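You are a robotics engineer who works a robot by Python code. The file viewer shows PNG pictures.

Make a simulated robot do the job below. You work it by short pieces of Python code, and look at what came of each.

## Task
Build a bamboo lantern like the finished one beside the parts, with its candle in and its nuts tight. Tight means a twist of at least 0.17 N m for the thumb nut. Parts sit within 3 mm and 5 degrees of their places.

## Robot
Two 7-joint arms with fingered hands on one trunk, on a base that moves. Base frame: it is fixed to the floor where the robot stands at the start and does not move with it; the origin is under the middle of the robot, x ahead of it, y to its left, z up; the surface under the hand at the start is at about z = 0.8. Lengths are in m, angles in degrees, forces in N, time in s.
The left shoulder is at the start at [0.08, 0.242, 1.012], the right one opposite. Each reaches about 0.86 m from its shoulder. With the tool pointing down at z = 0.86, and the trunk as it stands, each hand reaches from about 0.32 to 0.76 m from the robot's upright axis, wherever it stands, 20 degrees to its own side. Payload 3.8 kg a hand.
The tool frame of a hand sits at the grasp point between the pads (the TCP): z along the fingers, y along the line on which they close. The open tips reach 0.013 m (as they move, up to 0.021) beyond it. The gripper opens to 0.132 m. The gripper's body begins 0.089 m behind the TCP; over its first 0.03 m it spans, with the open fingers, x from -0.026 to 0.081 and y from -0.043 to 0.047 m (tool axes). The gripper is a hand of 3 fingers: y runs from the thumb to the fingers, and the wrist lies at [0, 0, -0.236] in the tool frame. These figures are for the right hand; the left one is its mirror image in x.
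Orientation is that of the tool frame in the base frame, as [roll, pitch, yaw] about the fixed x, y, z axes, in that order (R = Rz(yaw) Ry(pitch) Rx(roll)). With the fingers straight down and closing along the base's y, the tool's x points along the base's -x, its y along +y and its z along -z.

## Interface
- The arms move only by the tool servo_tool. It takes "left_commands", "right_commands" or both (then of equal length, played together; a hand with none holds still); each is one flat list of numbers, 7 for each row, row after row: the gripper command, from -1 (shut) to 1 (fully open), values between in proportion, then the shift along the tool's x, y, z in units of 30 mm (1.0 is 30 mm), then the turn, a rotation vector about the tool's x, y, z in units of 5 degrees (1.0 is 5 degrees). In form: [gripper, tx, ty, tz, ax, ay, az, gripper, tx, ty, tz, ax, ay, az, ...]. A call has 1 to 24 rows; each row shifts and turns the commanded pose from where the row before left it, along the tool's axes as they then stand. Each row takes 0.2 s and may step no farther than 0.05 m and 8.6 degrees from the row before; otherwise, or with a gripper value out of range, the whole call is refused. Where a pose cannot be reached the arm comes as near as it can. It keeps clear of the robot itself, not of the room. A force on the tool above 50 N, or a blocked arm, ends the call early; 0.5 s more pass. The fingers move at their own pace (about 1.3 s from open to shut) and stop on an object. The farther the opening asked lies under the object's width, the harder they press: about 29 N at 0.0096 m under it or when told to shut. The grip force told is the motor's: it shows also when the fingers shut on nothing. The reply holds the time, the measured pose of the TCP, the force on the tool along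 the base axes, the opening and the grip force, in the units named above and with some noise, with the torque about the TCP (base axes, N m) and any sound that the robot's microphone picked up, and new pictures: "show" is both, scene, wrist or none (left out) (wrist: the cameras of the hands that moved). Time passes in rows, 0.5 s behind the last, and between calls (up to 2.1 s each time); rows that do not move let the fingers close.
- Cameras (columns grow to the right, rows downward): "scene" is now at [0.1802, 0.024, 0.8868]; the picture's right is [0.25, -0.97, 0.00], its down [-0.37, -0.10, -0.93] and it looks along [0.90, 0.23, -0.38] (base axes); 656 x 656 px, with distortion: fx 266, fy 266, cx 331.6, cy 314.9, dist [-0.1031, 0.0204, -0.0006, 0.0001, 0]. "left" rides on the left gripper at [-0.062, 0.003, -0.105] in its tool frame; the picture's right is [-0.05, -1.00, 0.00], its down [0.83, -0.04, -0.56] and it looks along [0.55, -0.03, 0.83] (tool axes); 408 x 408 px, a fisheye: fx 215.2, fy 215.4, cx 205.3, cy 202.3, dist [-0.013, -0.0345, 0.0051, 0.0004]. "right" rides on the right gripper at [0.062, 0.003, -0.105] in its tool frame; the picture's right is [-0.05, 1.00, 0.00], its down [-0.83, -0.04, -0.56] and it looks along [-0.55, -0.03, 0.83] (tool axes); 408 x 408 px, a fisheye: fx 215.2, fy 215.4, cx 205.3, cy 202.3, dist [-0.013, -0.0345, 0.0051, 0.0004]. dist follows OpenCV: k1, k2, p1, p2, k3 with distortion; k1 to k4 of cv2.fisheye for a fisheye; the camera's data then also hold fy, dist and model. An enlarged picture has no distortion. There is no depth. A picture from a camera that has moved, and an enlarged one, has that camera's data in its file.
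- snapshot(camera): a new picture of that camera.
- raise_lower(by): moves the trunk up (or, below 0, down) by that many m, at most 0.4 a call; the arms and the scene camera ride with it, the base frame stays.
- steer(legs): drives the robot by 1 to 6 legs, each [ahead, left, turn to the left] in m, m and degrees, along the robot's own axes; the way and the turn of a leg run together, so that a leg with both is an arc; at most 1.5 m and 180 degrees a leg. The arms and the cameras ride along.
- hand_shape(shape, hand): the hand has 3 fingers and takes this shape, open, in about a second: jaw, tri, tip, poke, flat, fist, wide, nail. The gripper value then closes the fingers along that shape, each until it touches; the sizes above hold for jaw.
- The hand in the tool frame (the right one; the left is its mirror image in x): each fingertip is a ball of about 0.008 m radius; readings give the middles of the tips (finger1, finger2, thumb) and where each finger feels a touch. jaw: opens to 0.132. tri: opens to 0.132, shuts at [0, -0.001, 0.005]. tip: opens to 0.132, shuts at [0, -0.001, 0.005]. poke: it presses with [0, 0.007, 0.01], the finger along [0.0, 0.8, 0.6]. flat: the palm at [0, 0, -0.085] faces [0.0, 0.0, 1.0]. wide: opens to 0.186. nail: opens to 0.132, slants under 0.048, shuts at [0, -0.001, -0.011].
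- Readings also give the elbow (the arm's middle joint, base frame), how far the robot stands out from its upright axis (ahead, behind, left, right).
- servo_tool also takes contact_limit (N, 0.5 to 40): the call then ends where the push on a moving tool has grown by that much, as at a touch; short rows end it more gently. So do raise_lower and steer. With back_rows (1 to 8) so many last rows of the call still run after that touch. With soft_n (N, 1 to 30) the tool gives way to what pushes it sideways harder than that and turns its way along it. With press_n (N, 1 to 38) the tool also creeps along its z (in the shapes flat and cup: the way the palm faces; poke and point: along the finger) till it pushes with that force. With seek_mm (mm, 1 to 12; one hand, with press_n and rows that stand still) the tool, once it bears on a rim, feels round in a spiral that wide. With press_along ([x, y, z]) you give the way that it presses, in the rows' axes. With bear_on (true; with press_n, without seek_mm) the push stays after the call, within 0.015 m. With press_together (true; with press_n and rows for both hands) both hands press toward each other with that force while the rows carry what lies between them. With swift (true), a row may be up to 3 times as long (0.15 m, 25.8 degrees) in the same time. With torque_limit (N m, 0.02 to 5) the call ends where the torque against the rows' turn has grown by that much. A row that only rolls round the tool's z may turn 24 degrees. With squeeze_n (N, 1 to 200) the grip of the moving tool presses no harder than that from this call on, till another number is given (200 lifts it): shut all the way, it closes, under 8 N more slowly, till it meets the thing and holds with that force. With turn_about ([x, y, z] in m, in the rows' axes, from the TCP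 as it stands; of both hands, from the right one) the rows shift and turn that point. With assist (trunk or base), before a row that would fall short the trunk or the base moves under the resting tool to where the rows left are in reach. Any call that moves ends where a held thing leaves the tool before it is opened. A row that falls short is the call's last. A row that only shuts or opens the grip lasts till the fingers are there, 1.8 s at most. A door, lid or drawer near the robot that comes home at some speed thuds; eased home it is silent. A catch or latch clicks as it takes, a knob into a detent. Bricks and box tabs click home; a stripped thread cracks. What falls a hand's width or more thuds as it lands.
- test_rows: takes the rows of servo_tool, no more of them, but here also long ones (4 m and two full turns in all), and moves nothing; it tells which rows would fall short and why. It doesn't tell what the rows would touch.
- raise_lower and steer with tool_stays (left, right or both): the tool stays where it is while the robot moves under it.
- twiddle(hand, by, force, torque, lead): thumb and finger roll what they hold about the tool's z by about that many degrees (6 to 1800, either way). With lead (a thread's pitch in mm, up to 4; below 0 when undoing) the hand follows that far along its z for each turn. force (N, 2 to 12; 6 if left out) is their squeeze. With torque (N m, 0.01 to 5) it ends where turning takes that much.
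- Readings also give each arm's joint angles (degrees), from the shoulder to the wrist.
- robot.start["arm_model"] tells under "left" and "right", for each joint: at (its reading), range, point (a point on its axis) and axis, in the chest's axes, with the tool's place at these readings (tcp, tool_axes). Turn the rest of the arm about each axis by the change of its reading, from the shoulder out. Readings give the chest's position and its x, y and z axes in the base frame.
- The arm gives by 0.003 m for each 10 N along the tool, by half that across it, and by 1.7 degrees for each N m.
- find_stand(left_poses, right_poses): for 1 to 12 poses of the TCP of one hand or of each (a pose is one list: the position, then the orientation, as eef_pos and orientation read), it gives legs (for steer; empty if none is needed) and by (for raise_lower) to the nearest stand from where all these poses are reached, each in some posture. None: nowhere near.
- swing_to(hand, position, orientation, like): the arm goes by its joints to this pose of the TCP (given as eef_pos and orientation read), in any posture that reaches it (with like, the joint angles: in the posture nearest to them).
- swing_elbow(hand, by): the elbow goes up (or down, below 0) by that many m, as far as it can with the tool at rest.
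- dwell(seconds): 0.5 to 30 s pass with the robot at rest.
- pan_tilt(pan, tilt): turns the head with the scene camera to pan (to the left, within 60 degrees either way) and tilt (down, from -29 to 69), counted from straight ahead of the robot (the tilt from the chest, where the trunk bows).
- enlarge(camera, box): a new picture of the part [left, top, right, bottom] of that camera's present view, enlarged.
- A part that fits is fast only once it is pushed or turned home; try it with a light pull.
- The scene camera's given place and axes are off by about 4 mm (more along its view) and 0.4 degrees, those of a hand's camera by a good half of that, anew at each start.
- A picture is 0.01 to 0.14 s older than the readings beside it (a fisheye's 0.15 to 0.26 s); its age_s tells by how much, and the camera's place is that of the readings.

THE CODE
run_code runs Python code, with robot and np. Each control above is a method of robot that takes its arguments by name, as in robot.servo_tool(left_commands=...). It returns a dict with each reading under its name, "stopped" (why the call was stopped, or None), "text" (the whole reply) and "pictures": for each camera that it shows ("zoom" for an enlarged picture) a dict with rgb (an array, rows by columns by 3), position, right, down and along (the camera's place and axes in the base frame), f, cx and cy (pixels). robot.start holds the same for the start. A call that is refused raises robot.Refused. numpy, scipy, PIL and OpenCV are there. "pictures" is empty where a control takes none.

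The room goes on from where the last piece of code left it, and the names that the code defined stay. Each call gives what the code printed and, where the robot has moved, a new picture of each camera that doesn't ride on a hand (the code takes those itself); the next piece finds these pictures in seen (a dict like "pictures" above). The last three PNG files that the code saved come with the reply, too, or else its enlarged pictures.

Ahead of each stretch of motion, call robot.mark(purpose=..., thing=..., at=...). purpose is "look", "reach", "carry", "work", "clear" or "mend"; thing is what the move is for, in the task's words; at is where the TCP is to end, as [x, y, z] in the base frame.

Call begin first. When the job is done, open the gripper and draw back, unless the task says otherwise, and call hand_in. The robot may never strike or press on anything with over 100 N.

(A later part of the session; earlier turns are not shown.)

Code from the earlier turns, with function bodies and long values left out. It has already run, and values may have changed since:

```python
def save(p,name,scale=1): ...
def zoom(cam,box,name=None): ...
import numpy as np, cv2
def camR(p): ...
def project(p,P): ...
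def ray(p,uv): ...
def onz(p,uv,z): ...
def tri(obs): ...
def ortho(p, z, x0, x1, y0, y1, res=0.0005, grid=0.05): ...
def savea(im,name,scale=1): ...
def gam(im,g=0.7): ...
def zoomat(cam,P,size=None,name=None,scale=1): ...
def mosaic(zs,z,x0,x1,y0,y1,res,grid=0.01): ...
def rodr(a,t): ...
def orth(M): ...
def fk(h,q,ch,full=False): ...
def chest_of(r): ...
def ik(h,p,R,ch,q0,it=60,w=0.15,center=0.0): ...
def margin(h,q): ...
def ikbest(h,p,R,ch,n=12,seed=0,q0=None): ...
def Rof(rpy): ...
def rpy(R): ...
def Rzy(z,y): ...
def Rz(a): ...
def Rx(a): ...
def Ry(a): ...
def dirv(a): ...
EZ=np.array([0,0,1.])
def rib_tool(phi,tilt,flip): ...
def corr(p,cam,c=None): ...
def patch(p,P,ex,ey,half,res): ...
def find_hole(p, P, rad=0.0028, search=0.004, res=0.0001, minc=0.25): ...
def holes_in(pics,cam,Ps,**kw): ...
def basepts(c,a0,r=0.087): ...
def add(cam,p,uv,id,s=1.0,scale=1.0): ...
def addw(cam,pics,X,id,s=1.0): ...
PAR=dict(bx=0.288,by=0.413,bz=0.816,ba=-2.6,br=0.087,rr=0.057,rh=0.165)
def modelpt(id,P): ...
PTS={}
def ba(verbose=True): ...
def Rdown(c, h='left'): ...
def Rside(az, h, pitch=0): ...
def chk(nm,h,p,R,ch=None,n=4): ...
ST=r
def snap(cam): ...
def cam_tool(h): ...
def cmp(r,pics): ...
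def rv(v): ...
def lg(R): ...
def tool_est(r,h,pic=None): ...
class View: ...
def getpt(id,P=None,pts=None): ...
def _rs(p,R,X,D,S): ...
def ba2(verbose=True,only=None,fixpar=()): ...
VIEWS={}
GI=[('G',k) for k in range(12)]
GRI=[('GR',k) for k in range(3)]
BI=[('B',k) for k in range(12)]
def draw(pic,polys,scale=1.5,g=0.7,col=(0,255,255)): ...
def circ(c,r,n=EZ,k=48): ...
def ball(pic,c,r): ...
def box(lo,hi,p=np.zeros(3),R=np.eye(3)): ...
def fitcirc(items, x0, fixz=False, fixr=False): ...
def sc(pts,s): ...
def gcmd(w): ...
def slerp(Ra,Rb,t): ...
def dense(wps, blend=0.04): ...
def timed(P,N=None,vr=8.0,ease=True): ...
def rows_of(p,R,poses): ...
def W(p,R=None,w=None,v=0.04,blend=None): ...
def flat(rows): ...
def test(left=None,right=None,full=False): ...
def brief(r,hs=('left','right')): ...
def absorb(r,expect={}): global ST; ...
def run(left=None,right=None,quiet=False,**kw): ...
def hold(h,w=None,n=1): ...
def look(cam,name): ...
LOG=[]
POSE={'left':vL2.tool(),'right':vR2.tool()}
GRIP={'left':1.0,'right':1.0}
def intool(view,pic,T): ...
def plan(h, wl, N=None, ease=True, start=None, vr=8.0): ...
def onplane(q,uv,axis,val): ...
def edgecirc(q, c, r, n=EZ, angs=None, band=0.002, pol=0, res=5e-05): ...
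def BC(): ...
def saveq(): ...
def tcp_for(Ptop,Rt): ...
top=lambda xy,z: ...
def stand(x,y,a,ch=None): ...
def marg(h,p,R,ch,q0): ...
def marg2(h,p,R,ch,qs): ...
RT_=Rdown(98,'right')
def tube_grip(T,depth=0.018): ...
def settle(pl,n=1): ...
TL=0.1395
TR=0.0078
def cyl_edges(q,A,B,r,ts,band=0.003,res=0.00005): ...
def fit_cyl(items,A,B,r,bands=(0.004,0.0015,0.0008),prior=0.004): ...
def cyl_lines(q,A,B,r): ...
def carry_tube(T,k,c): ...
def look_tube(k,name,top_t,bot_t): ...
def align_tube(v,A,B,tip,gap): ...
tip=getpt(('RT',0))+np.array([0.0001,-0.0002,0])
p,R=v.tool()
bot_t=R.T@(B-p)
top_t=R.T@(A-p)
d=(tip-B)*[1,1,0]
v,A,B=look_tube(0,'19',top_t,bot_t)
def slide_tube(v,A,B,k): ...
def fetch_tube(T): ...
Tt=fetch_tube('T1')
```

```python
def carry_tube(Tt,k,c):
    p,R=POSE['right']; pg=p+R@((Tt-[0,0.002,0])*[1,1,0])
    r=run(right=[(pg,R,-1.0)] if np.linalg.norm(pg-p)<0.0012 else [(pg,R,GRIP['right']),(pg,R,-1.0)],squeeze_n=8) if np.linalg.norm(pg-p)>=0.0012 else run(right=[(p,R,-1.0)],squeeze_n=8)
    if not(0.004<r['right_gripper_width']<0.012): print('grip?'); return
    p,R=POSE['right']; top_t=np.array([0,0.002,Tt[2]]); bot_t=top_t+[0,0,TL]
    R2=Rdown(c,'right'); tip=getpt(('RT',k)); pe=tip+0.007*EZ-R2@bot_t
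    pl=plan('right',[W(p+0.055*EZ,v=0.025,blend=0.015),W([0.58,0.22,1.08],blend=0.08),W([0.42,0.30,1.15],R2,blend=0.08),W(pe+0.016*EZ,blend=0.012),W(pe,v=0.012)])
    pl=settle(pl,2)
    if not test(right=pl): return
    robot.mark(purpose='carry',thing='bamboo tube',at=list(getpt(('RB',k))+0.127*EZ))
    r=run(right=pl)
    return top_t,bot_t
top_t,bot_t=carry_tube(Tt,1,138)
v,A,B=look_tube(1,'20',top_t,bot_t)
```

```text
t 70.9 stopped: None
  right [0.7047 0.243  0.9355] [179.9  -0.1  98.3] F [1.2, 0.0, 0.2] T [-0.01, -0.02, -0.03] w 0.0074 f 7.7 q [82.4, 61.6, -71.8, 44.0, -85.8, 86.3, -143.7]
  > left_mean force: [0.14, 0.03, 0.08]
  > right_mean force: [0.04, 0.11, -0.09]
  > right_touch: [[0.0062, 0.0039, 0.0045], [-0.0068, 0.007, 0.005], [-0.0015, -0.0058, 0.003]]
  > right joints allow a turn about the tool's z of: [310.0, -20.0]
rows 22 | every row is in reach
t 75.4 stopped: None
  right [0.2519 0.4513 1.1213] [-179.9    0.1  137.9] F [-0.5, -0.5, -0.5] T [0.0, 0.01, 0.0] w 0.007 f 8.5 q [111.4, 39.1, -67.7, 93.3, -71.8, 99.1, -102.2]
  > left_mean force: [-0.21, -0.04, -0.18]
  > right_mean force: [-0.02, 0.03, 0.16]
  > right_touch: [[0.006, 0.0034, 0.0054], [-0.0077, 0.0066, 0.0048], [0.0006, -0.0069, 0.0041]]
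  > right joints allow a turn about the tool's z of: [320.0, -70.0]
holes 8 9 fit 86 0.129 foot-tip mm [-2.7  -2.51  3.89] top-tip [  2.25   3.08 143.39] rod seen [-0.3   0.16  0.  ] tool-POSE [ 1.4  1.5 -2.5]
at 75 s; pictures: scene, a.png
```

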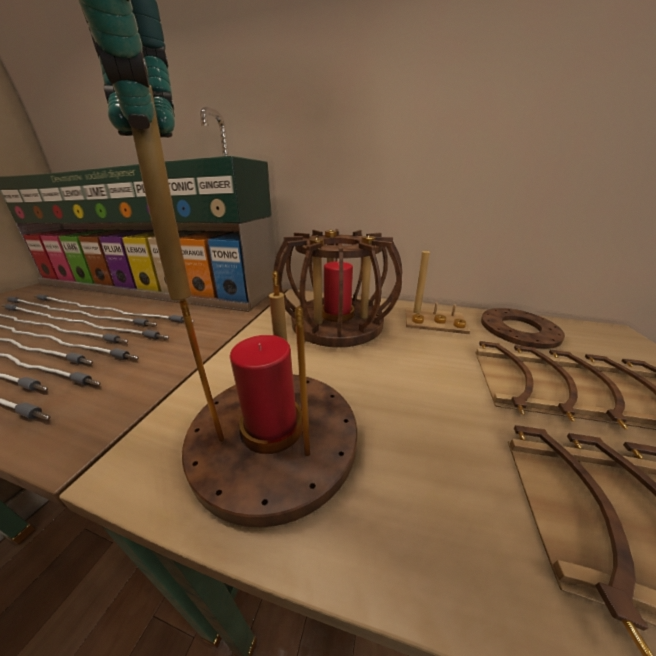

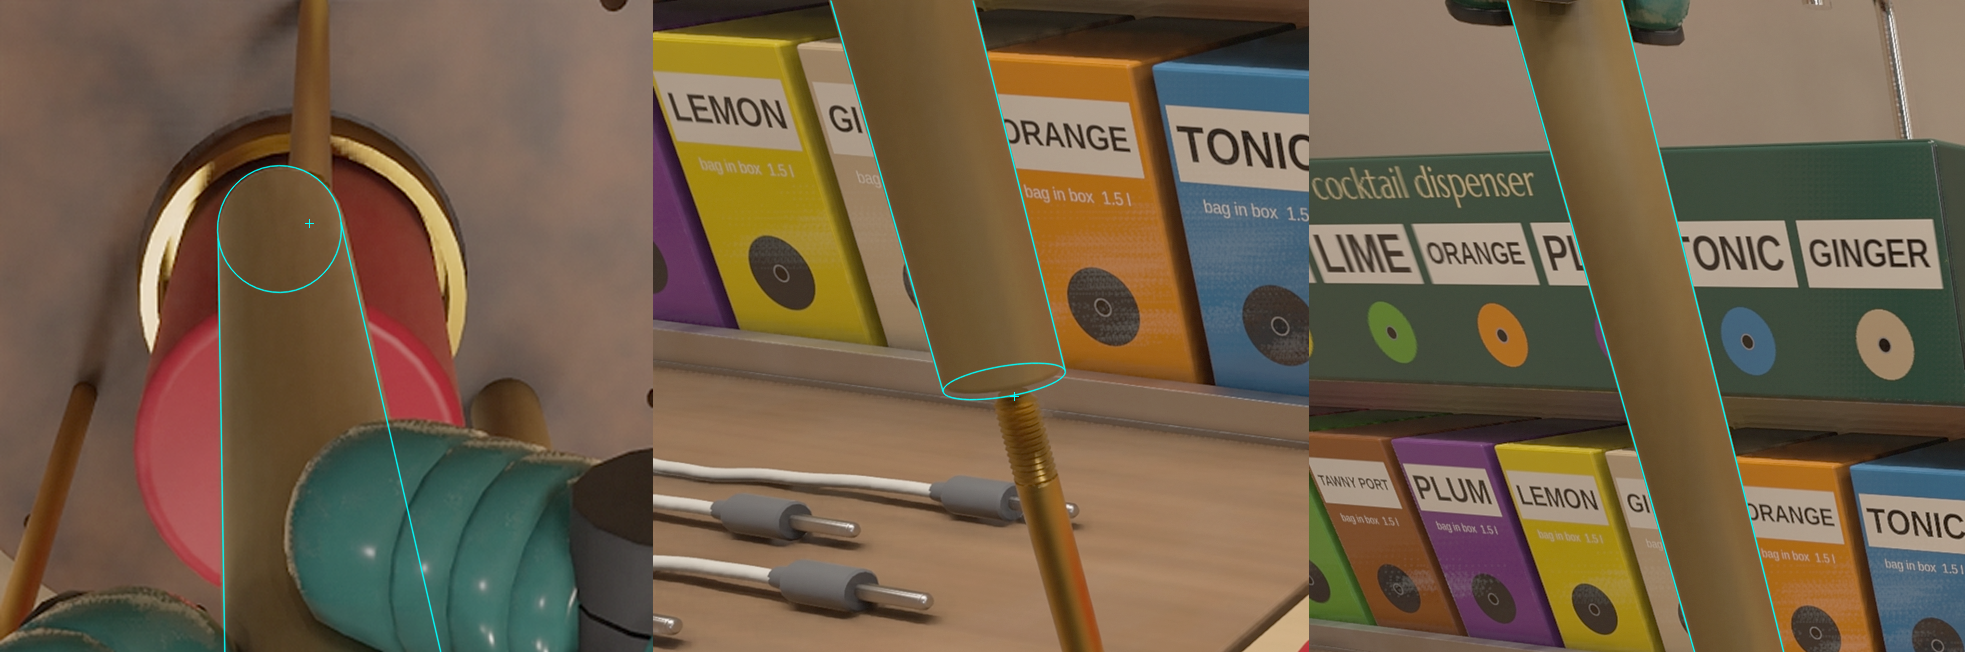

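```python
p2,R2,top_t,bot_t=align_tube(v,A,B,getpt(('RT',1)),0.003)
r=run(right=settle(plan('right',[W(p2,R2,v=0.01)]),2))
v,A,B=look_tube(1,'21',top_t,bot_t)
```

```text
t 76.2 stopped: None
  right [0.2511 0.45   1.1185] [177.1  -0.  137.9] F [0.7, 0.0, -0.3] T [-0.05, 0.02, -0.01] w 0.007 f 8.4 q [111.7, 40.3, -67.6, 97.0, -73.6, 97.7, -100.0]
  > left_mean force: [-0.05, 0.29, -0.2]
  > right_mean force: [-0.26, 0.18, -0.05]
  > right_touch: [[0.0061, 0.0049, 0.0045], [-0.0068, 0.007, 0.005], [0.0007, -0.0055, 0.0033]]
  > right joints allow a turn about the tool's z of: [320.0, -70.0]
holes 8 9 fit 86 0.138 foot-tip mm [-0.04  0.22  3.97] top-tip [ -0.04  -0.59 143.67] rod seen [-0.3   0.16  0.  ] tool-POSE [0.5 0.1 0.4]
at 76 s; pictures: scene, a.png
```

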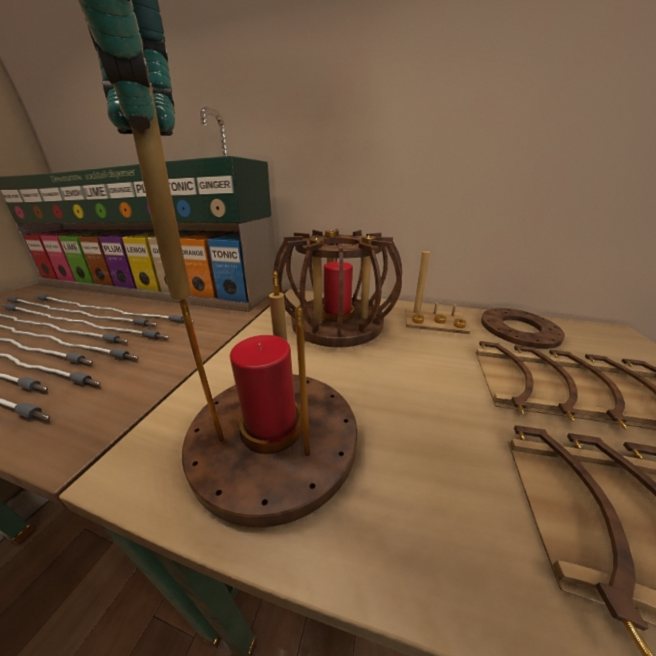

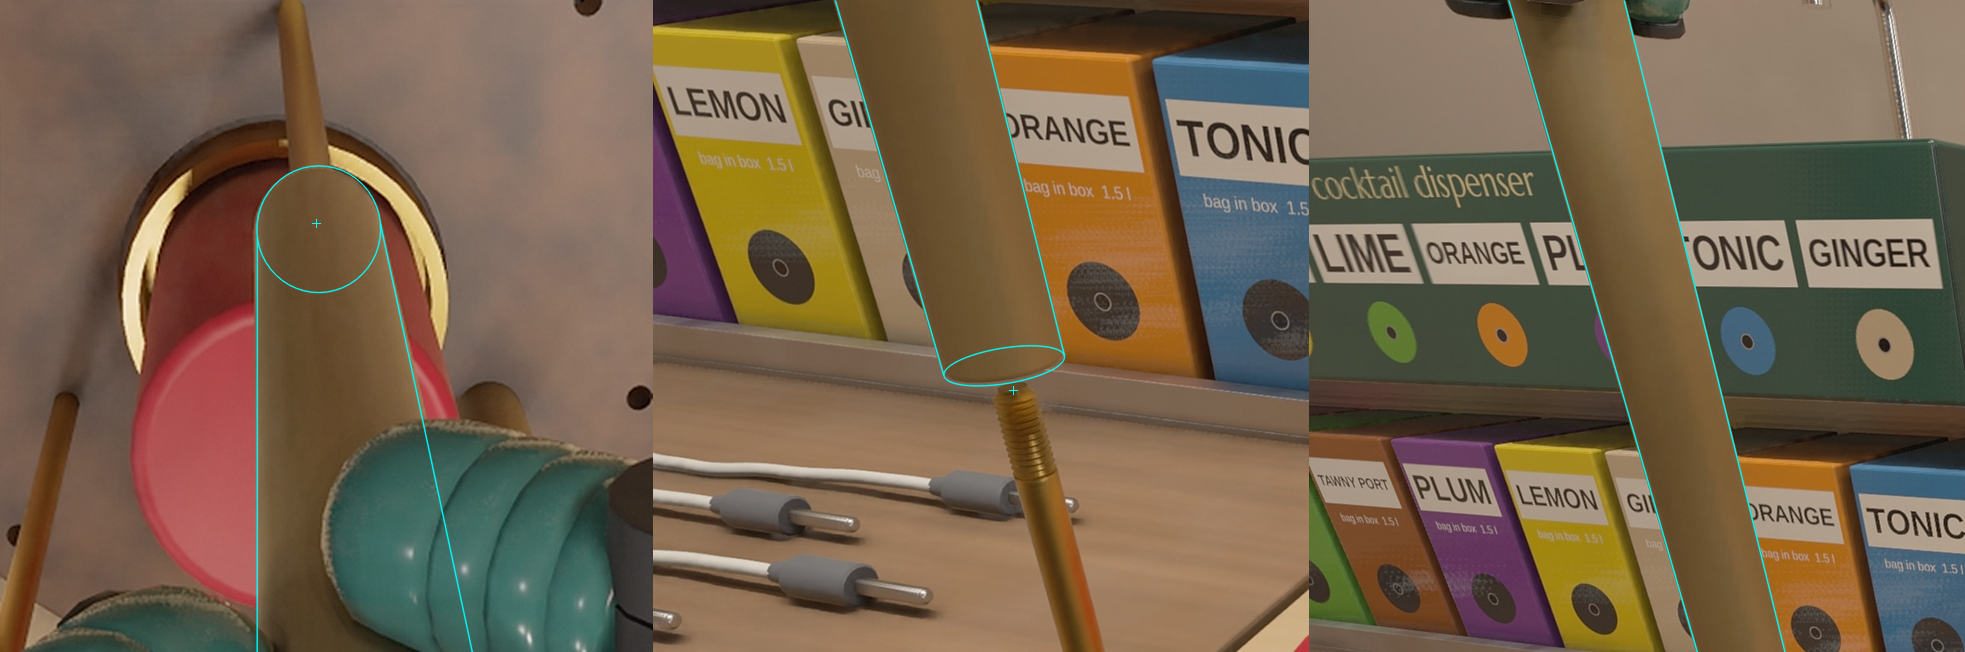

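```python
print(slide_tube(v,A,B,1)); tt_mem,bt_mem=top_t.copy(),bot_t.copy(); print(top_t,bot_t)
```

```text
t 77.5 stopped: None
  right [0.251  0.4503 1.1006] [177.1  -0.1 137.9] F [-0.8, 0.8, -0.5] T [-0.02, -0.01, -0.06] w 0.007 f 7.8 q [110.1, 40.0, -68.4, 98.3, -75.2, 96.2, -99.4]
  > right_touch: [[0.0067, 0.0037, 0.0046], [-0.0071, 0.0066, 0.0055], [0.0002, -0.006, 0.004]]
  > right joints allow a turn about the tool's z of: [320.0, -70.0]
t 79.9 stopped: None
  right [0.2512 0.4499 0.9571] [177.2  -0.1 137.8] F [0.1, -0.2, 0.9] T [-0.01, 0.0, 0.0] w 0.0081 f 7.8 q [98.5, 37.4, -78.1, 104.3, -89.0, 84.1, -95.7]
  > right_touch: [[0.006, 0.0054, 0.0041], [-0.0061, 0.0074, 0.0041], [0.0004, -0.0055, 0.0035]]
  > right joints allow a turn about the tool's z of: [270.0, -70.0]
t 81.0 stopped: None
  right [0.2513 0.4501 0.9457] [176.9   0.1 137.9] F [0.2, -0.2, -0.7] T [-0.03, 0.0, 0.01] w 0.0081 f 7.8 q [97.7, 37.0, -79.0, 104.4, -90.6, 83.4, -95.3]
  > right_touch: [[0.0054, 0.0047, 0.0042], [-0.0062, 0.0086, 0.0034], [-0.0003, -0.0061, 0.0039]]
  > right joints allow a turn about the tool's z of: [260.0, -70.0]
end height vs expected -0.0035392798827716954
True
[-0.      0.003  -0.0128] [ 0.0002 -0.0042  0.1267]
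at 81 s; pictures: scene, b.png
```

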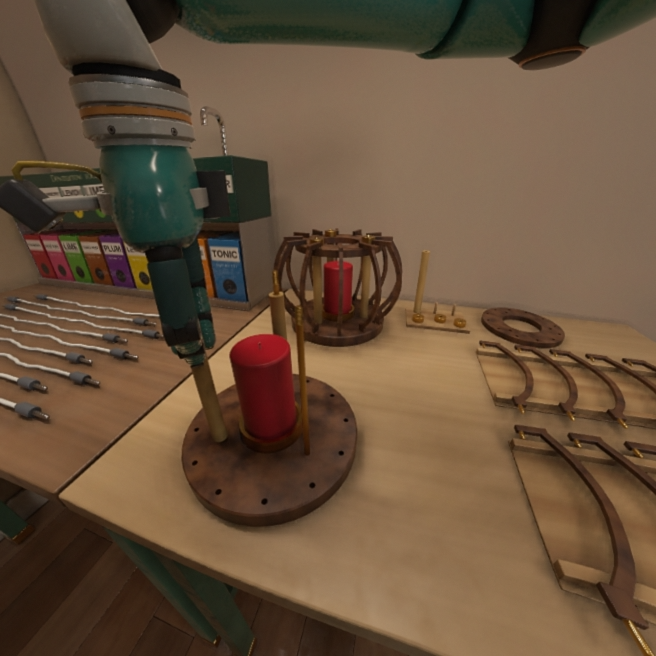

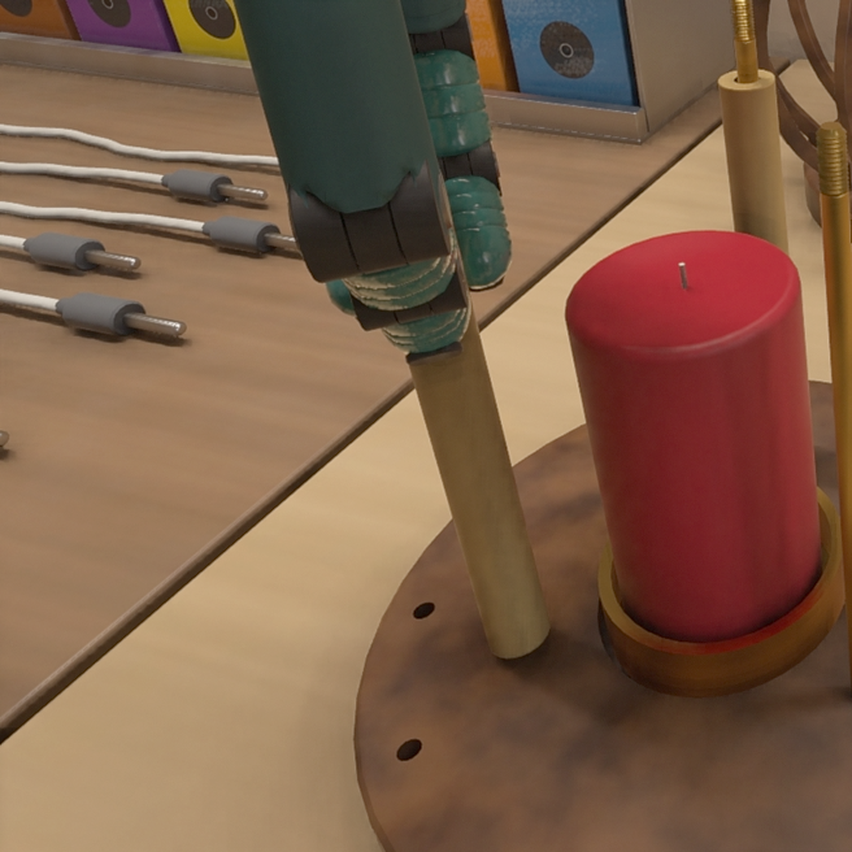

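```python
Tt=fetch_tube('T0')
vs=look('scene','S22'); zs=[vs.zoom(BC()+0.07*dirv(a)) for a in (0,120,180,240,300)]; print(vs.holes(BI,verbose=True))
z=vs.zoom(BC()+0.09*EZ,240); q=vs.fix(z)
savea(draw(q,[circ(getpt(('RB',k))+h*EZ,TR) for k in (0,1) for h in (0,TL)]),'b.png')
```

```text
rows 24 | every row is in reach
t 86.6 stopped: None
  right [0.699  0.2828 0.9351] [-180.     0.    98.2] F [0.1, -0.3, 0.4] T [0.0, -0.03, 0.0] w 0.0393 f 0.1 q [86.1, 54.3, -75.2, 35.4, -84.6, 86.4, -144.6]
  > left_mean force: [0.05, -0.08, -0.05]
  > right_mean force: [-0.53, -0.21, -0.3]
  > right joints allow a turn about the tool's z of: [310.0, -20.0]
(0.8273816704750061, np.float64(0.003693655647887296), np.float64(2.363405888733686e-05), array([-0.0004,  0.0016, -0.0135]))
('B', 4) [1.5341 0.0029 0.    ] [-0.1317  0.0526  0.    ]
('B', 5) [1.452  0.0029 0.    ] [-0.129   0.0538  0.    ]
('B', 6) [1.3649 0.0029 0.    ] [-0.1514 -0.041   0.    ]
('B', 7) [1.5527 0.0029 0.    ] [-0.1379 -0.0138  0.    ]
('B', 8) [1.6164 0.0029 0.    ] [-0.1178 -0.0235  0.    ]
('B', 9) [1.6149 0.0029 0.    ] [-0.0683  0.0165  0.    ]
('B', 10) [1.6549 0.0029 0.    ] [-0.083   0.0381  0.    ]
('B', 11) [1.485  0.0029 0.    ] [-0.115  -0.0125  0.    ]
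8
at 87 s; pictures: scene, a.png, b.png
```

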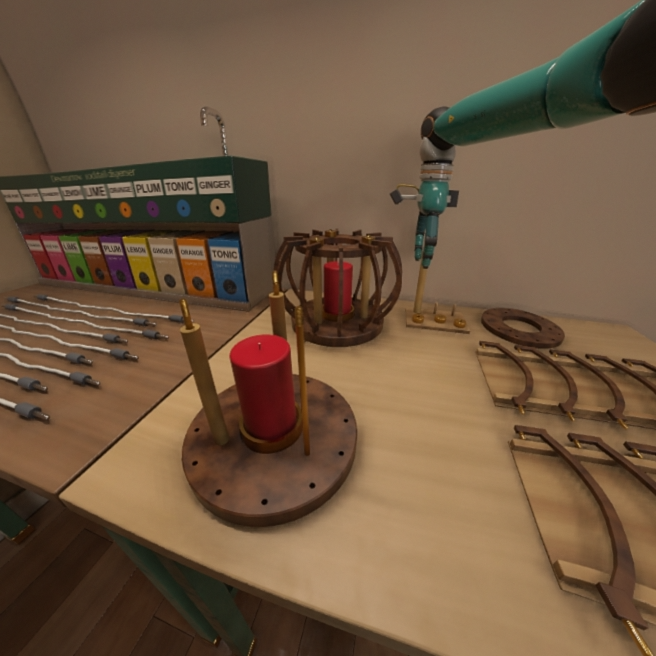

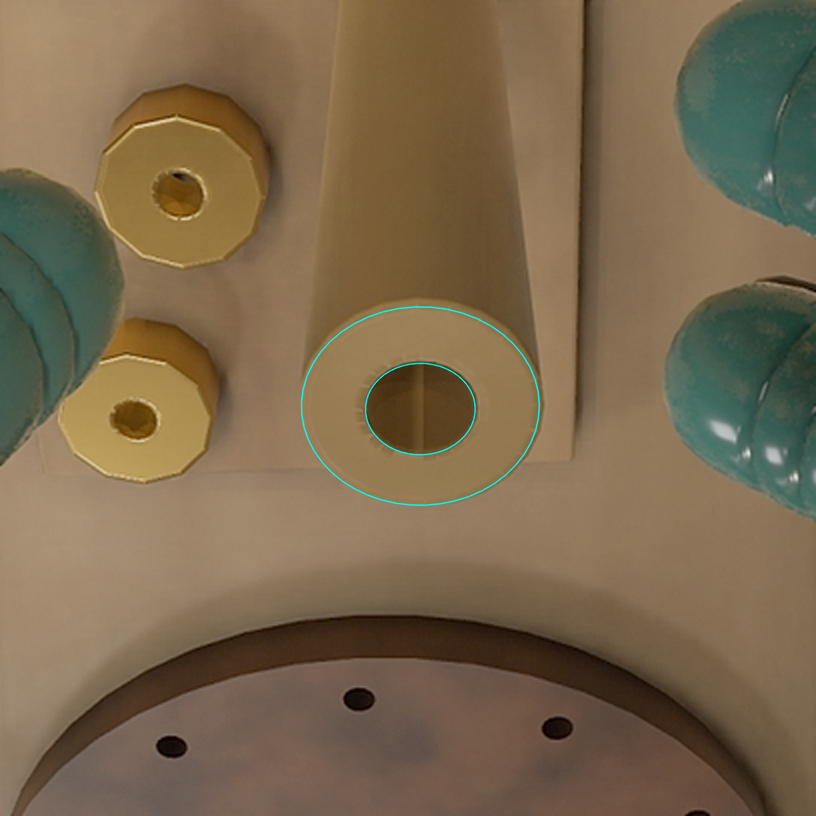

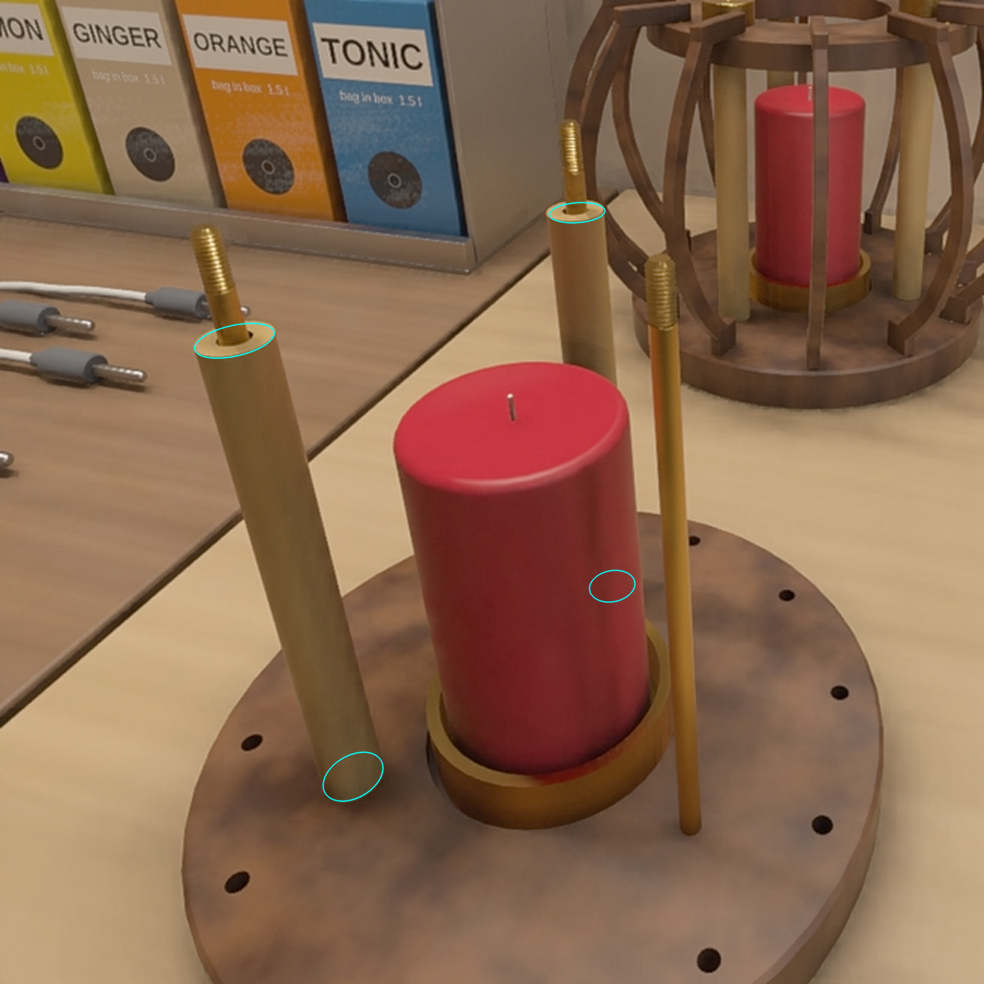

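```python
r=run(right=hold('right',0.0),squeeze_n=8)
p,R=POSE['right']; top_t=np.array([0,0.0028,Tt[2]]); bot_t=top_t+[-0.0005,-0.0062,TL]
R2=Rdown(119,'right'); ax=R2@(top_t-bot_t); ax/=np.linalg.norm(ax); R2=rv(np.cross(ax,EZ))@R2
tip=getpt(('RT',2)); pe=tip+0.005*EZ-R2@bot_t
pl=settle(plan('right',[W(p+0.055*EZ,v=0.025,blend=0.015),W([0.58,0.22,1.08],blend=0.08),W([0.40,0.29,1.145],R2,blend=0.08),W(pe+0.016*EZ,blend=0.012),W(pe,v=0.012)]),3)
if 0.004<r['right_gripper_width']<0.012 and test(right=pl):
    robot.mark(purpose='carry',thing='bamboo tube',at=list(getpt(('RB',2))+0.127*EZ))
    r=run(right=pl)
    v,A,B=look_tube(2,'23',top_t,bot_t)
```

```text
t 88.4 stopped: None
  right [0.6992 0.283  0.9349] [-180.     0.    98.3] F [-0.1, -1.2, -0.2] T [0.0, -0.02, -0.02] w 0.0068 f 7.8 q [86.1, 54.3, -75.2, 35.4, -84.6, 86.4, -144.5]
  > left_mean force: [0.1, -0.08, -0.12]
  > right_mean force: [-0.01, -0.06, 0.3]
  > right_touch: [[0.0065, 0.0084, 0.0053], [-0.0059, 0.0093, 0.0047], [-0.0007, -0.0027, 0.0044]]
  > right joints allow a turn about the tool's z of: [310.0, -20.0]
rows 21 | every row is in reach
t 92.7 stopped: None
  right [0.2721 0.3562 1.1186] [177.4  -0.4 118.6] F [0.0, -0.2, 0.1] T [0.0, 0.0, -0.01] w 0.0059 f 8.2 q [112.6, 57.1, -68.5, 116.2, -67.2, 94.6, -77.8]
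  > left_mean force: [-0.2, 0.19, 0.14]
  > right_mean force: [-0.31, 0.06, -0.3]
  > right_touch: [[0.0075, 0.0088, 0.0047], [-0.0059, 0.0102, 0.0053], [0.0014, -0.003, 0.0047]]
  > right joints allow a turn about the tool's z of: [290.0, -100.0]
holes 11 8 fit 86 0.105 foot-tip mm [2.87 0.93 2.55] top-tip [  4.17   3.01 142.19] rod seen [-0.14  0.18  0.  ] tool-POSE [ 0.9  0.4 -1.8]
at 93 s; pictures: scene, a.png
```

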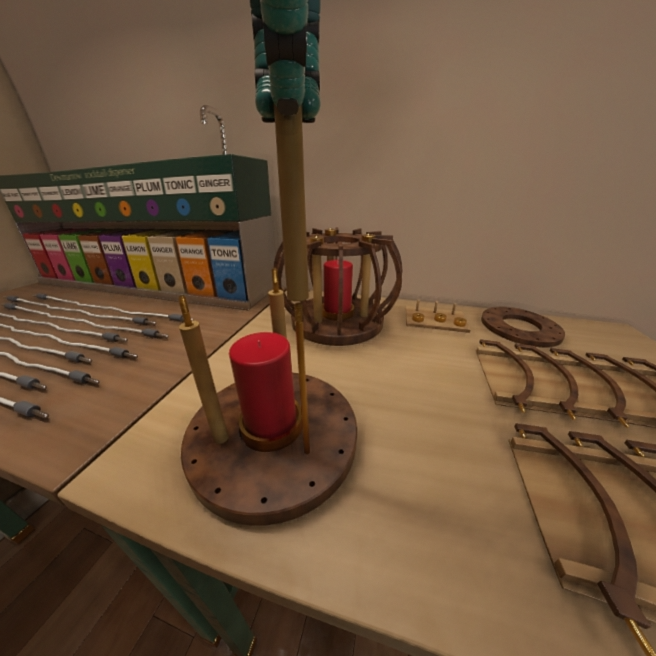

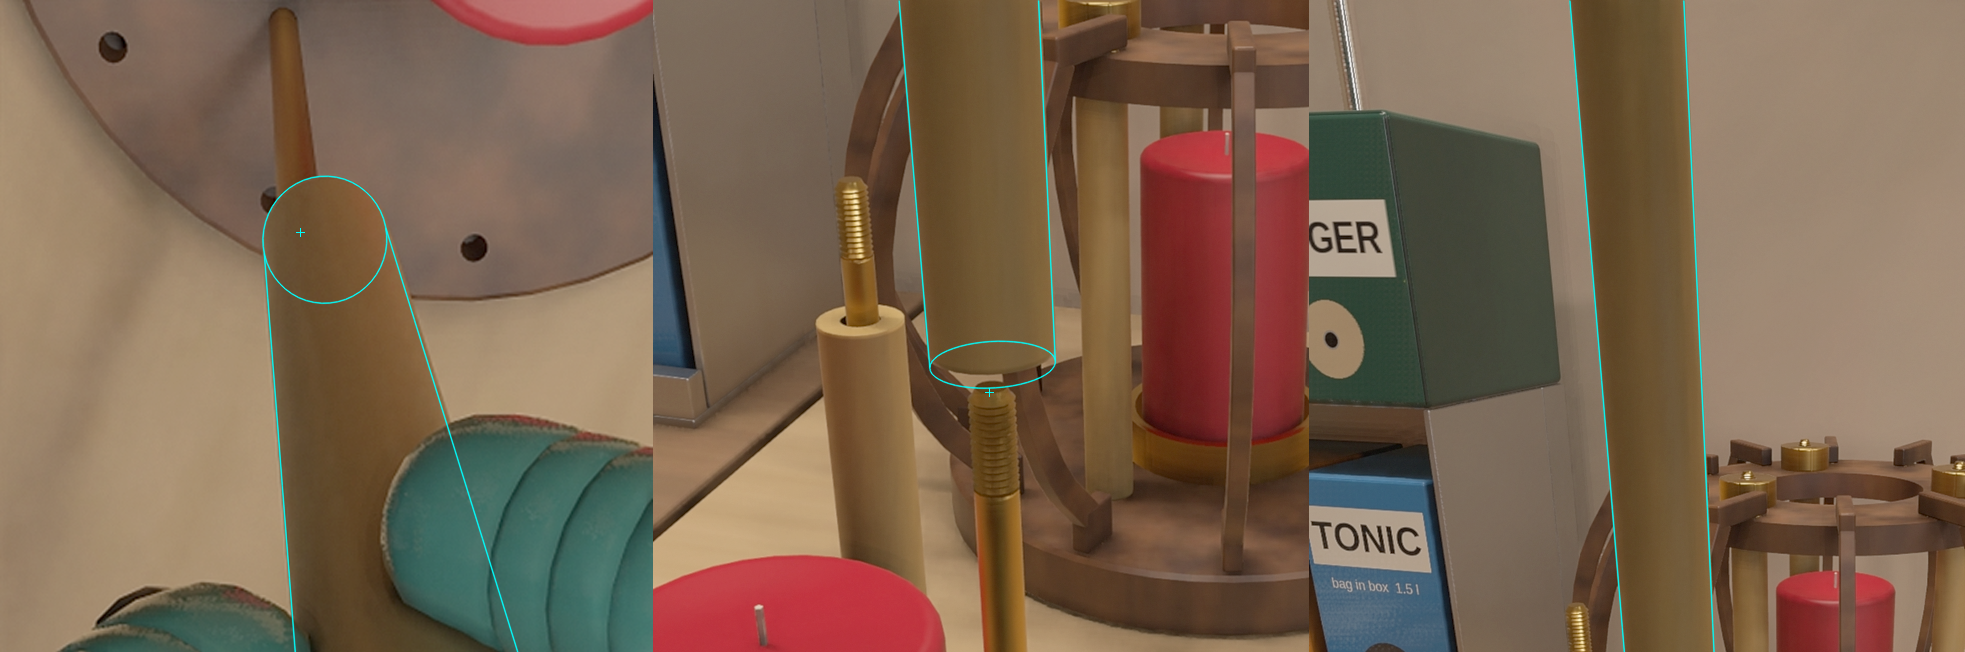

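```python
A=A+0.0018*EZ; B=B+0.0018*EZ
p2,R2,top_t,bot_t=align_tube(v,A,B,getpt(('RT',2)),0.003)
r=run(right=settle(plan('right',[W(p2,R2,v=0.01)]),2))
v,A,B=look_tube(2,'24',top_t,bot_t)
if np.linalg.norm((B-getpt(('RT',2)))[:2])<0.0013: print(slide_tube(v,A,B,2))
```

```text
t 93.6 stopped: None
  right [0.2689 0.3538 1.116 ] [176.6  -0.9 118.7] F [-0.1, -0.4, 0.3] T [0.0, -0.01, 0.01] w 0.0059 f 7.8 q [112.9, 57.3, -68.2, 117.9, -67.6, 94.1, -76.6]
  > left_mean force: [-0.02, 0.12, -0.4]
  > right_mean force: [-0.29, 0.13, -0.29]
  > right_touch: [[0.0069, 0.0092, 0.0048], [-0.0064, 0.0102, 0.0053], [0.0012, -0.003, 0.0037]]
  > right joints allow a turn about the tool's z of: [290.0, -100.0]
holes 11 8 fit 87 0.151 foot-tip mm [-0.57  0.27  4.11] top-tip [ -0.66   0.56 143.77] rod seen [-0.15  0.26  0.  ] tool-POSE [-0.3  0.3  0.5]
t 95.0 stopped: None
  right [0.2692 0.3534 1.0977] [176.6  -0.8 118.7] F [0.5, -0.1, -0.3] T [0.02, 0.04, 0.02] w 0.0058 f 7.9 q [110.9, 57.2, -69.1, 119.6, -69.8, 92.6, -75.8]
  > right_touch: [[0.007, 0.0094, 0.0049], [-0.0061, 0.0105, 0.0054], [0.0009, -0.0028, 0.0037]]
  > right joints allow a turn about the tool's z of: [290.0, -100.0]
t 97.5 stopped: None
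  right [0.2695 0.3541 0.9552] [176.6  -0.8 118.8] F [-1.5, -2.6, 1.7] T [-0.03, -0.01, 0.0] w 0.0059 f 8.2 q [97.3, 52.8, -79.9, 125.0, -89.7, 81.6, -71.2]
  > right_touch: [[0.007, 0.0092, 0.0045], [-0.0063, 0.0106, 0.0045], [0.0016, -0.0024, 0.0044]]
  > right joints allow a turn about the tool's z of: [240.0, -100.0]
t 98.8 stopped: stopped in row 4 (right hand): the force on the tool changed by as much as was asked; the commanded pose now lies on the row's line, as far along as the tool got
  right [0.2709 0.3548 0.9469] [176.6  -0.8 118.7] F [0.2, -0.5, 0.5] T [0.02, 0.0, -0.02] w 0.006 f 8.2 q [96.3, 52.5, -80.6, 125.1, -91.3, 81.1, -70.7]
  > right_touch: [[0.0071, 0.0088, 0.0048], [-0.0059, 0.0102, 0.0035], [0.0011, -0.003, 0.004]]
  > right joints allow a turn about the tool's z of: [240.0, -100.0]
  > stopped in row 4 (right hand): the force on the tool changed by as much as was asked; the commanded pose now lies on the row's line, as far along as the tool got
end height vs expected 0.00021735452578686143
True
at 99 s; pictures: scene, a.png, b.png
```

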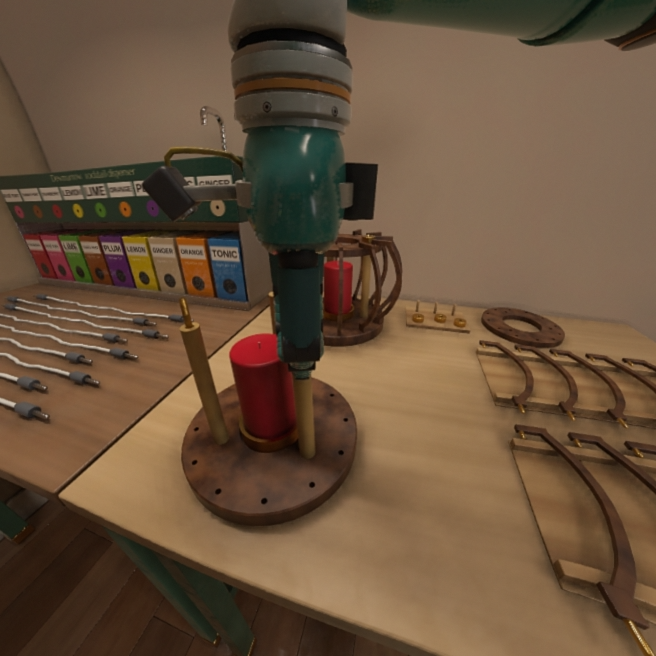

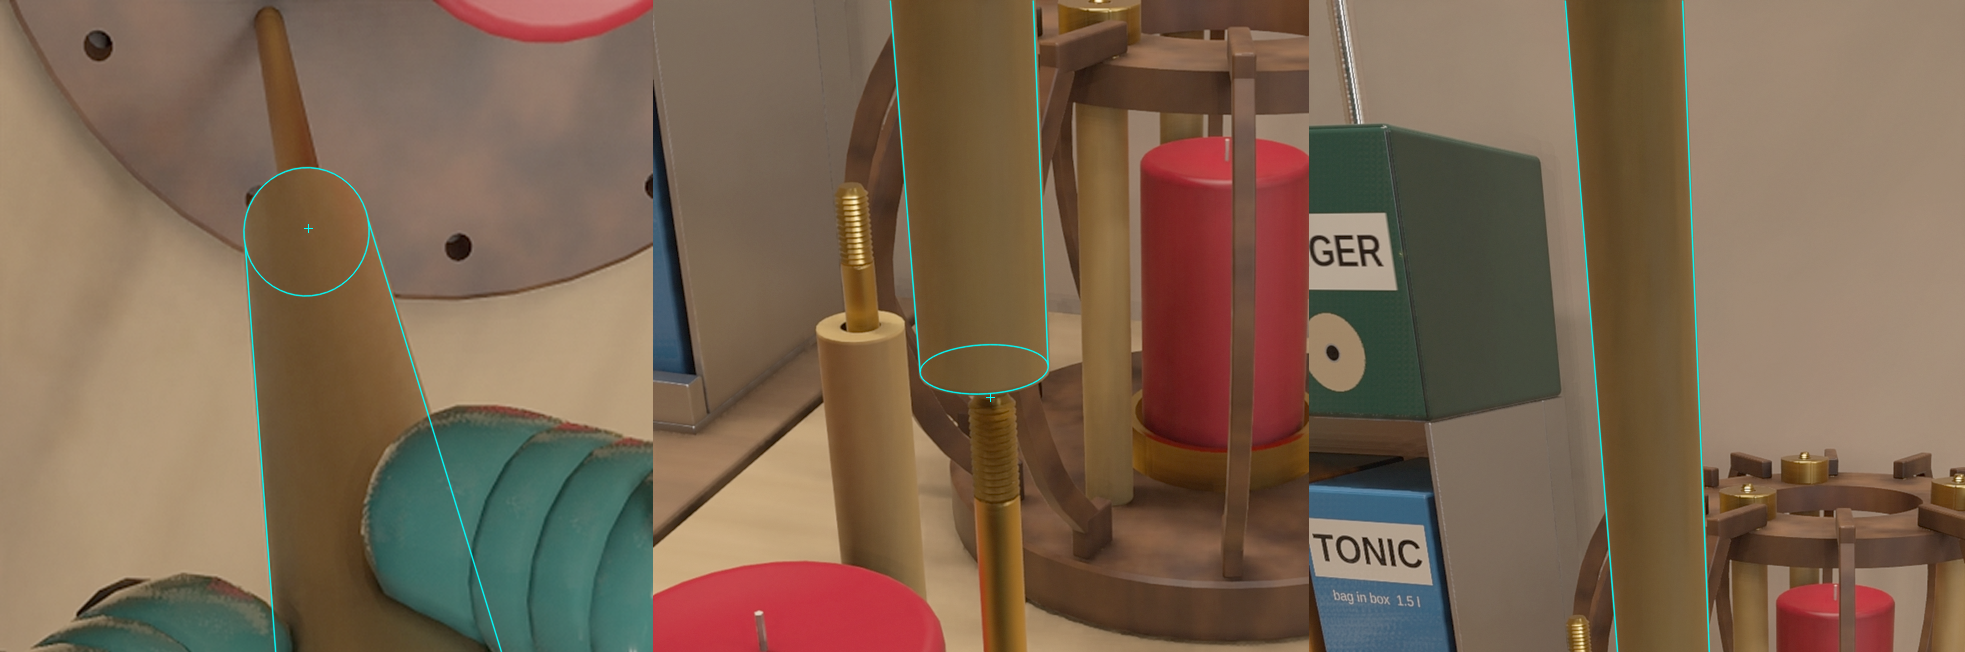

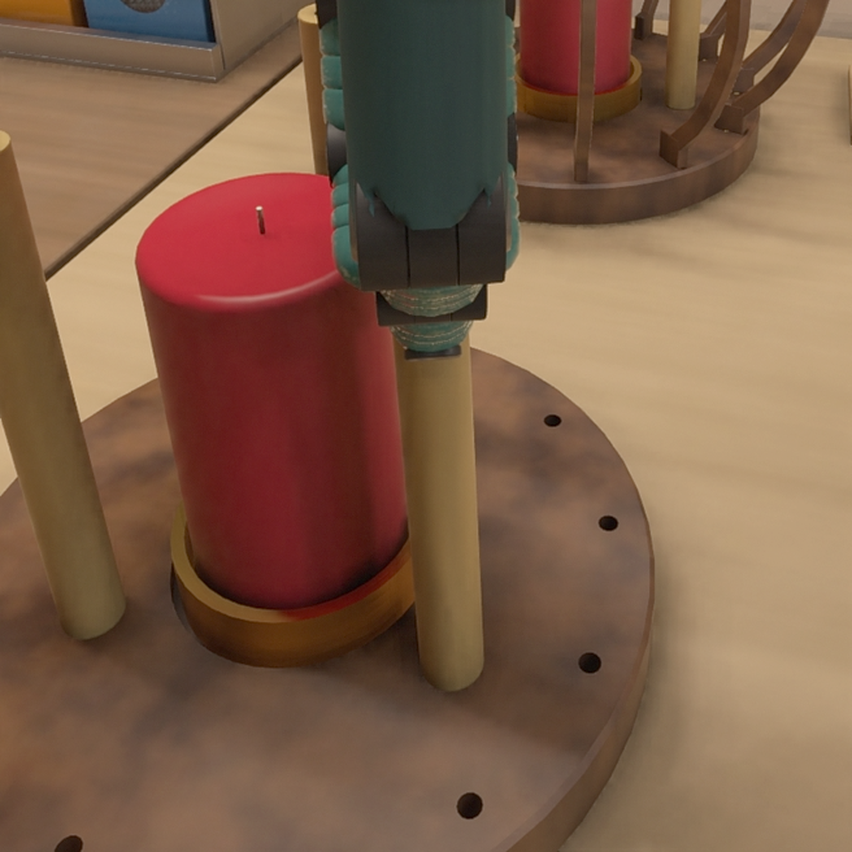

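```python
def GC(g=''): return np.array([PAR['gx'+g],PAR['gy'+g],PAR['gz'+g]])
gam_=PAR['ga']+15+120
RG=Rdown(gam_-90,'right'); RG=rv(np.radians(1.0)*np.cross(EZ,dirv(gam_)))@RG
print('thumb side lower:',(RG@np.array([0,-0.03,0]))[2])
pg=GC()+0.0603*dirv(gam_); pg[2]=0.8145
p,R=POSE['right']
pl=hold('right',0.04,1)+plan('right',[W([p[0],p[1],1.03],w=0.04,v=0.03,blend=0.02),W([0.42,0.25,1.03],Rdown(90,'right'),w=0.062,blend=0.08),W([pg[0],pg[1],0.92],RG,blend=0.05),W(pg+0.018*EZ,v=0.025)])
pl=settle(pl,2)
if test(right=pl):
    robot.mark(purpose='reach',thing='top ring',at=list(pg))
    r=run(right=pl)
    v=look('right','R25'); v.loose=1.5; zs=[v.zoom(GC()+0.06*dirv(a),80) for a in (0,60,120,180,240,300)]; print(v.holes(GI,search=0.006),v.holes(GRI,rad=0.0033,search=0.006))
    ba2(1); p,R=v.tool(); print(p,POSE['right'][0],pg)
    z=v.zoom(pg,230); savea(gam(z['rgb']),'a.png',2); print(ST['right_fingertips'])
```

```text
thumb side lower: -0.0005235721931185055
rows 24 | every row is in reach
t 104.4 stopped: None
  right [0.668  0.093  0.8325] [178.8   0.1  54.5] F [0.6, -0.3, -0.7] T [0.01, 0.0, 0.05] w 0.0615 f 0.1 q [69.0, 84.3, -84.8, 73.9, -77.7, 63.6, -97.2]
  > left_mean force: [0.02, -0.14, -0.3]
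  > right_mean force: [-0.15, -0.1, -0.01]
  > right joints allow a turn about the tool's z of: [270.0, -70.0]
6 1
scene [  3.89  -0.08 -10.8 ] [-0.21 -0.04 -0.3 ] sd [0.51 1.09 0.6 ] [0.02 0.05 0.03]
left [-0.83 -1.04 -0.97] [-0.18 -0.09  0.16] sd [0.48 0.73 1.01] [0.05 0.05 0.06]
right [0.84 1.61 0.02] [ 0.1  -0.15 -0.29] sd [0.46 0.75 0.98] [0.04 0.05 0.05]
{'bx': 0.2907, 'by': 0.4104, 'bz': 0.8226, 'ba': -2.8036, 'br': 0.086, 'rr': 0.056, 'rh': 0.1657, 'gx': 0.7178, 'gy': 0.0575, 'gz': 0.8128, 'ga': 9.5593, 'gr': 0.072}
R21 8 rms 0.13 [ 0.5  0.3 -0.1] [ 0.01 -0.01  0.03] []
S21 9 rms 0.15 [ 0.1  0.1 -0.1] [-0.01  0.   -0.01] []
S22 8 rms 0.18 [ 0.1  0.1 -0. ] [-0.    0.   -0.01] []
R23 11 rms 0.17 [-0.5 -0.3  0.3] [-0.01  0.01 -0.02] []
S23 8 rms 0.08 [ 0.  -0.1  0. ] [ 0.01  0.   -0.01] []
R24 11 rms 0.32 [ 0.  -0.1  0.1] [-0.01  0.01  0.  ] []
S24 8 rms 0.09 [ 0. -0.  0.] [ 0.01  0.   -0.01] []
R25 7 rms 0.18 [-1.3 -0.1 -0.9] [ 0.02  0.03 -0.02] []
[0.6662 0.0932 0.8313] [0.668  0.093  0.8325] [0.6684 0.0926 0.8145]
[[0.0121, 0.0381, 0.005], [-0.0125, 0.0389, 0.0053], [-0.0001, -0.0406, 0.0041]]
at 104 s; pictures: scene, a.png
```

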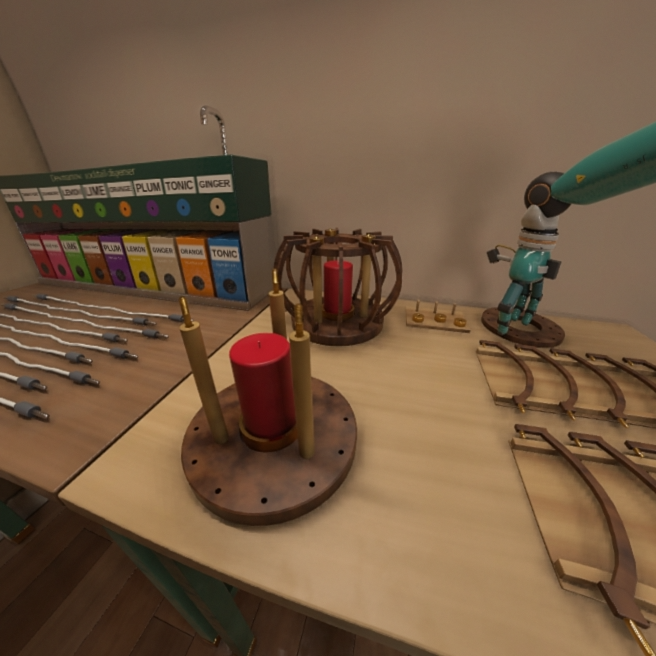

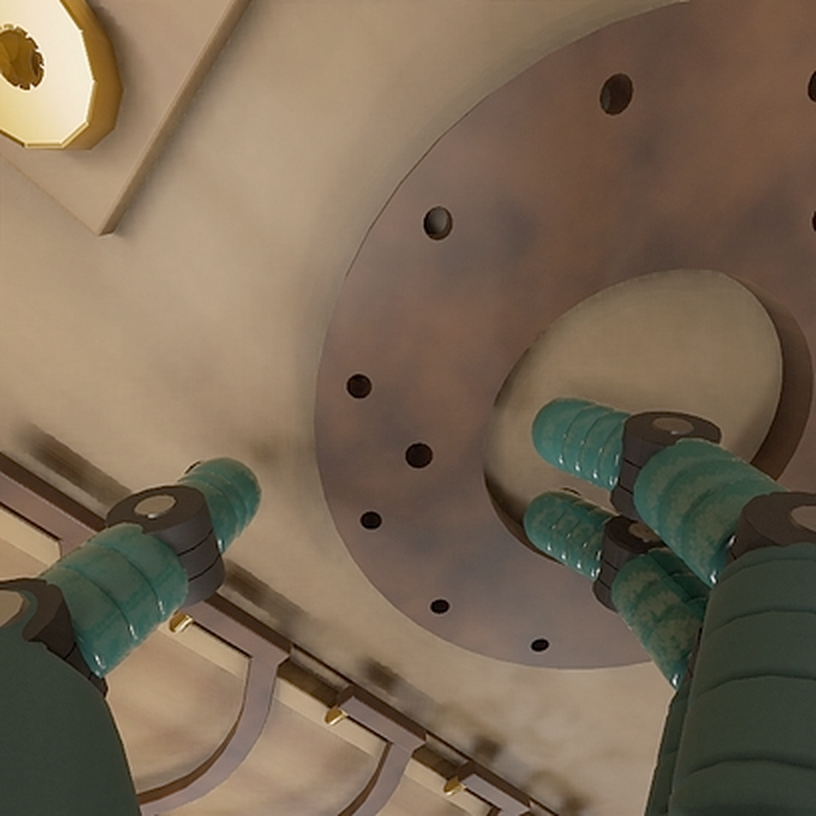

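```python
POSE['right']=v.tool(); g=GRIP['right']
pg=GC()+0.0603*dirv(PAR['ga']+135)
pl=[(np.array([pg[0],pg[1],z]),RG,g) for z in (0.826,0.821,0.817,0.815,0.813,0.811)]
r=run(right=pl,contact_limit=2.5)
p,R=POSE['right']
r=run(right=[(p+0.0004*EZ,R,-1.0),(p+0.0004*EZ,R,-1.0)],squeeze_n=25)
print(ST['right_fingertips'])
v=look('right','R26'); z=v.zoom(pg,230); savea(gam(z['rgb']),'a.png',2)
vs=look('scene','tmp'); z=vs.zoom(pg,80); savea(gam(z['rgb']),'b.png',1.3)
```

```text
t 106.5 stopped: stopped in row 6 (right hand): the force on the tool changed by as much as was asked; the commanded pose now lies on the row's line, as far along as the tool got
  right [0.6683 0.0928 0.8146] [179.3  -0.1  54.5] F [0.1, -0.3, 1.0] T [0.05, 0.02, 0.0] w 0.0612 f 0.1 q [67.1, 82.7, -84.6, 71.8, -77.1, 61.8, -98.4]
  > right_touch: [-, -, [-0.001, -0.0455, 0.0137]]
  > right joints allow a turn about the tool's z of: [270.0, -70.0]
  > stopped in row 6 (right hand): the force on the tool changed by as much as was asked; the commanded pose now lies on the row's line, as far along as the tool got
t 108.2 stopped: None
  right [0.6683 0.0925 0.8147] [179.2  -0.1  54.5] F [-0.3, -1.0, 1.0] T [0.01, -0.03, -0.04] w 0.0394 f 25.5 q [67.1, 82.8, -84.7, 71.9, -77.1, 61.7, -98.4]
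  > right_touch: [[0.0132, 0.022, 0.0044], [-0.0134, 0.0225, 0.0051], [-0.0002, -0.0222, 0.004]]
  > right joints allow a turn about the tool's z of: [270.0, -70.0]
[[0.012, 0.0267, 0.0054], [-0.0119, 0.0277, 0.0047], [0.0003, -0.0284, 0.0038]]
at 108 s; pictures: scene, a.png, b.png
```

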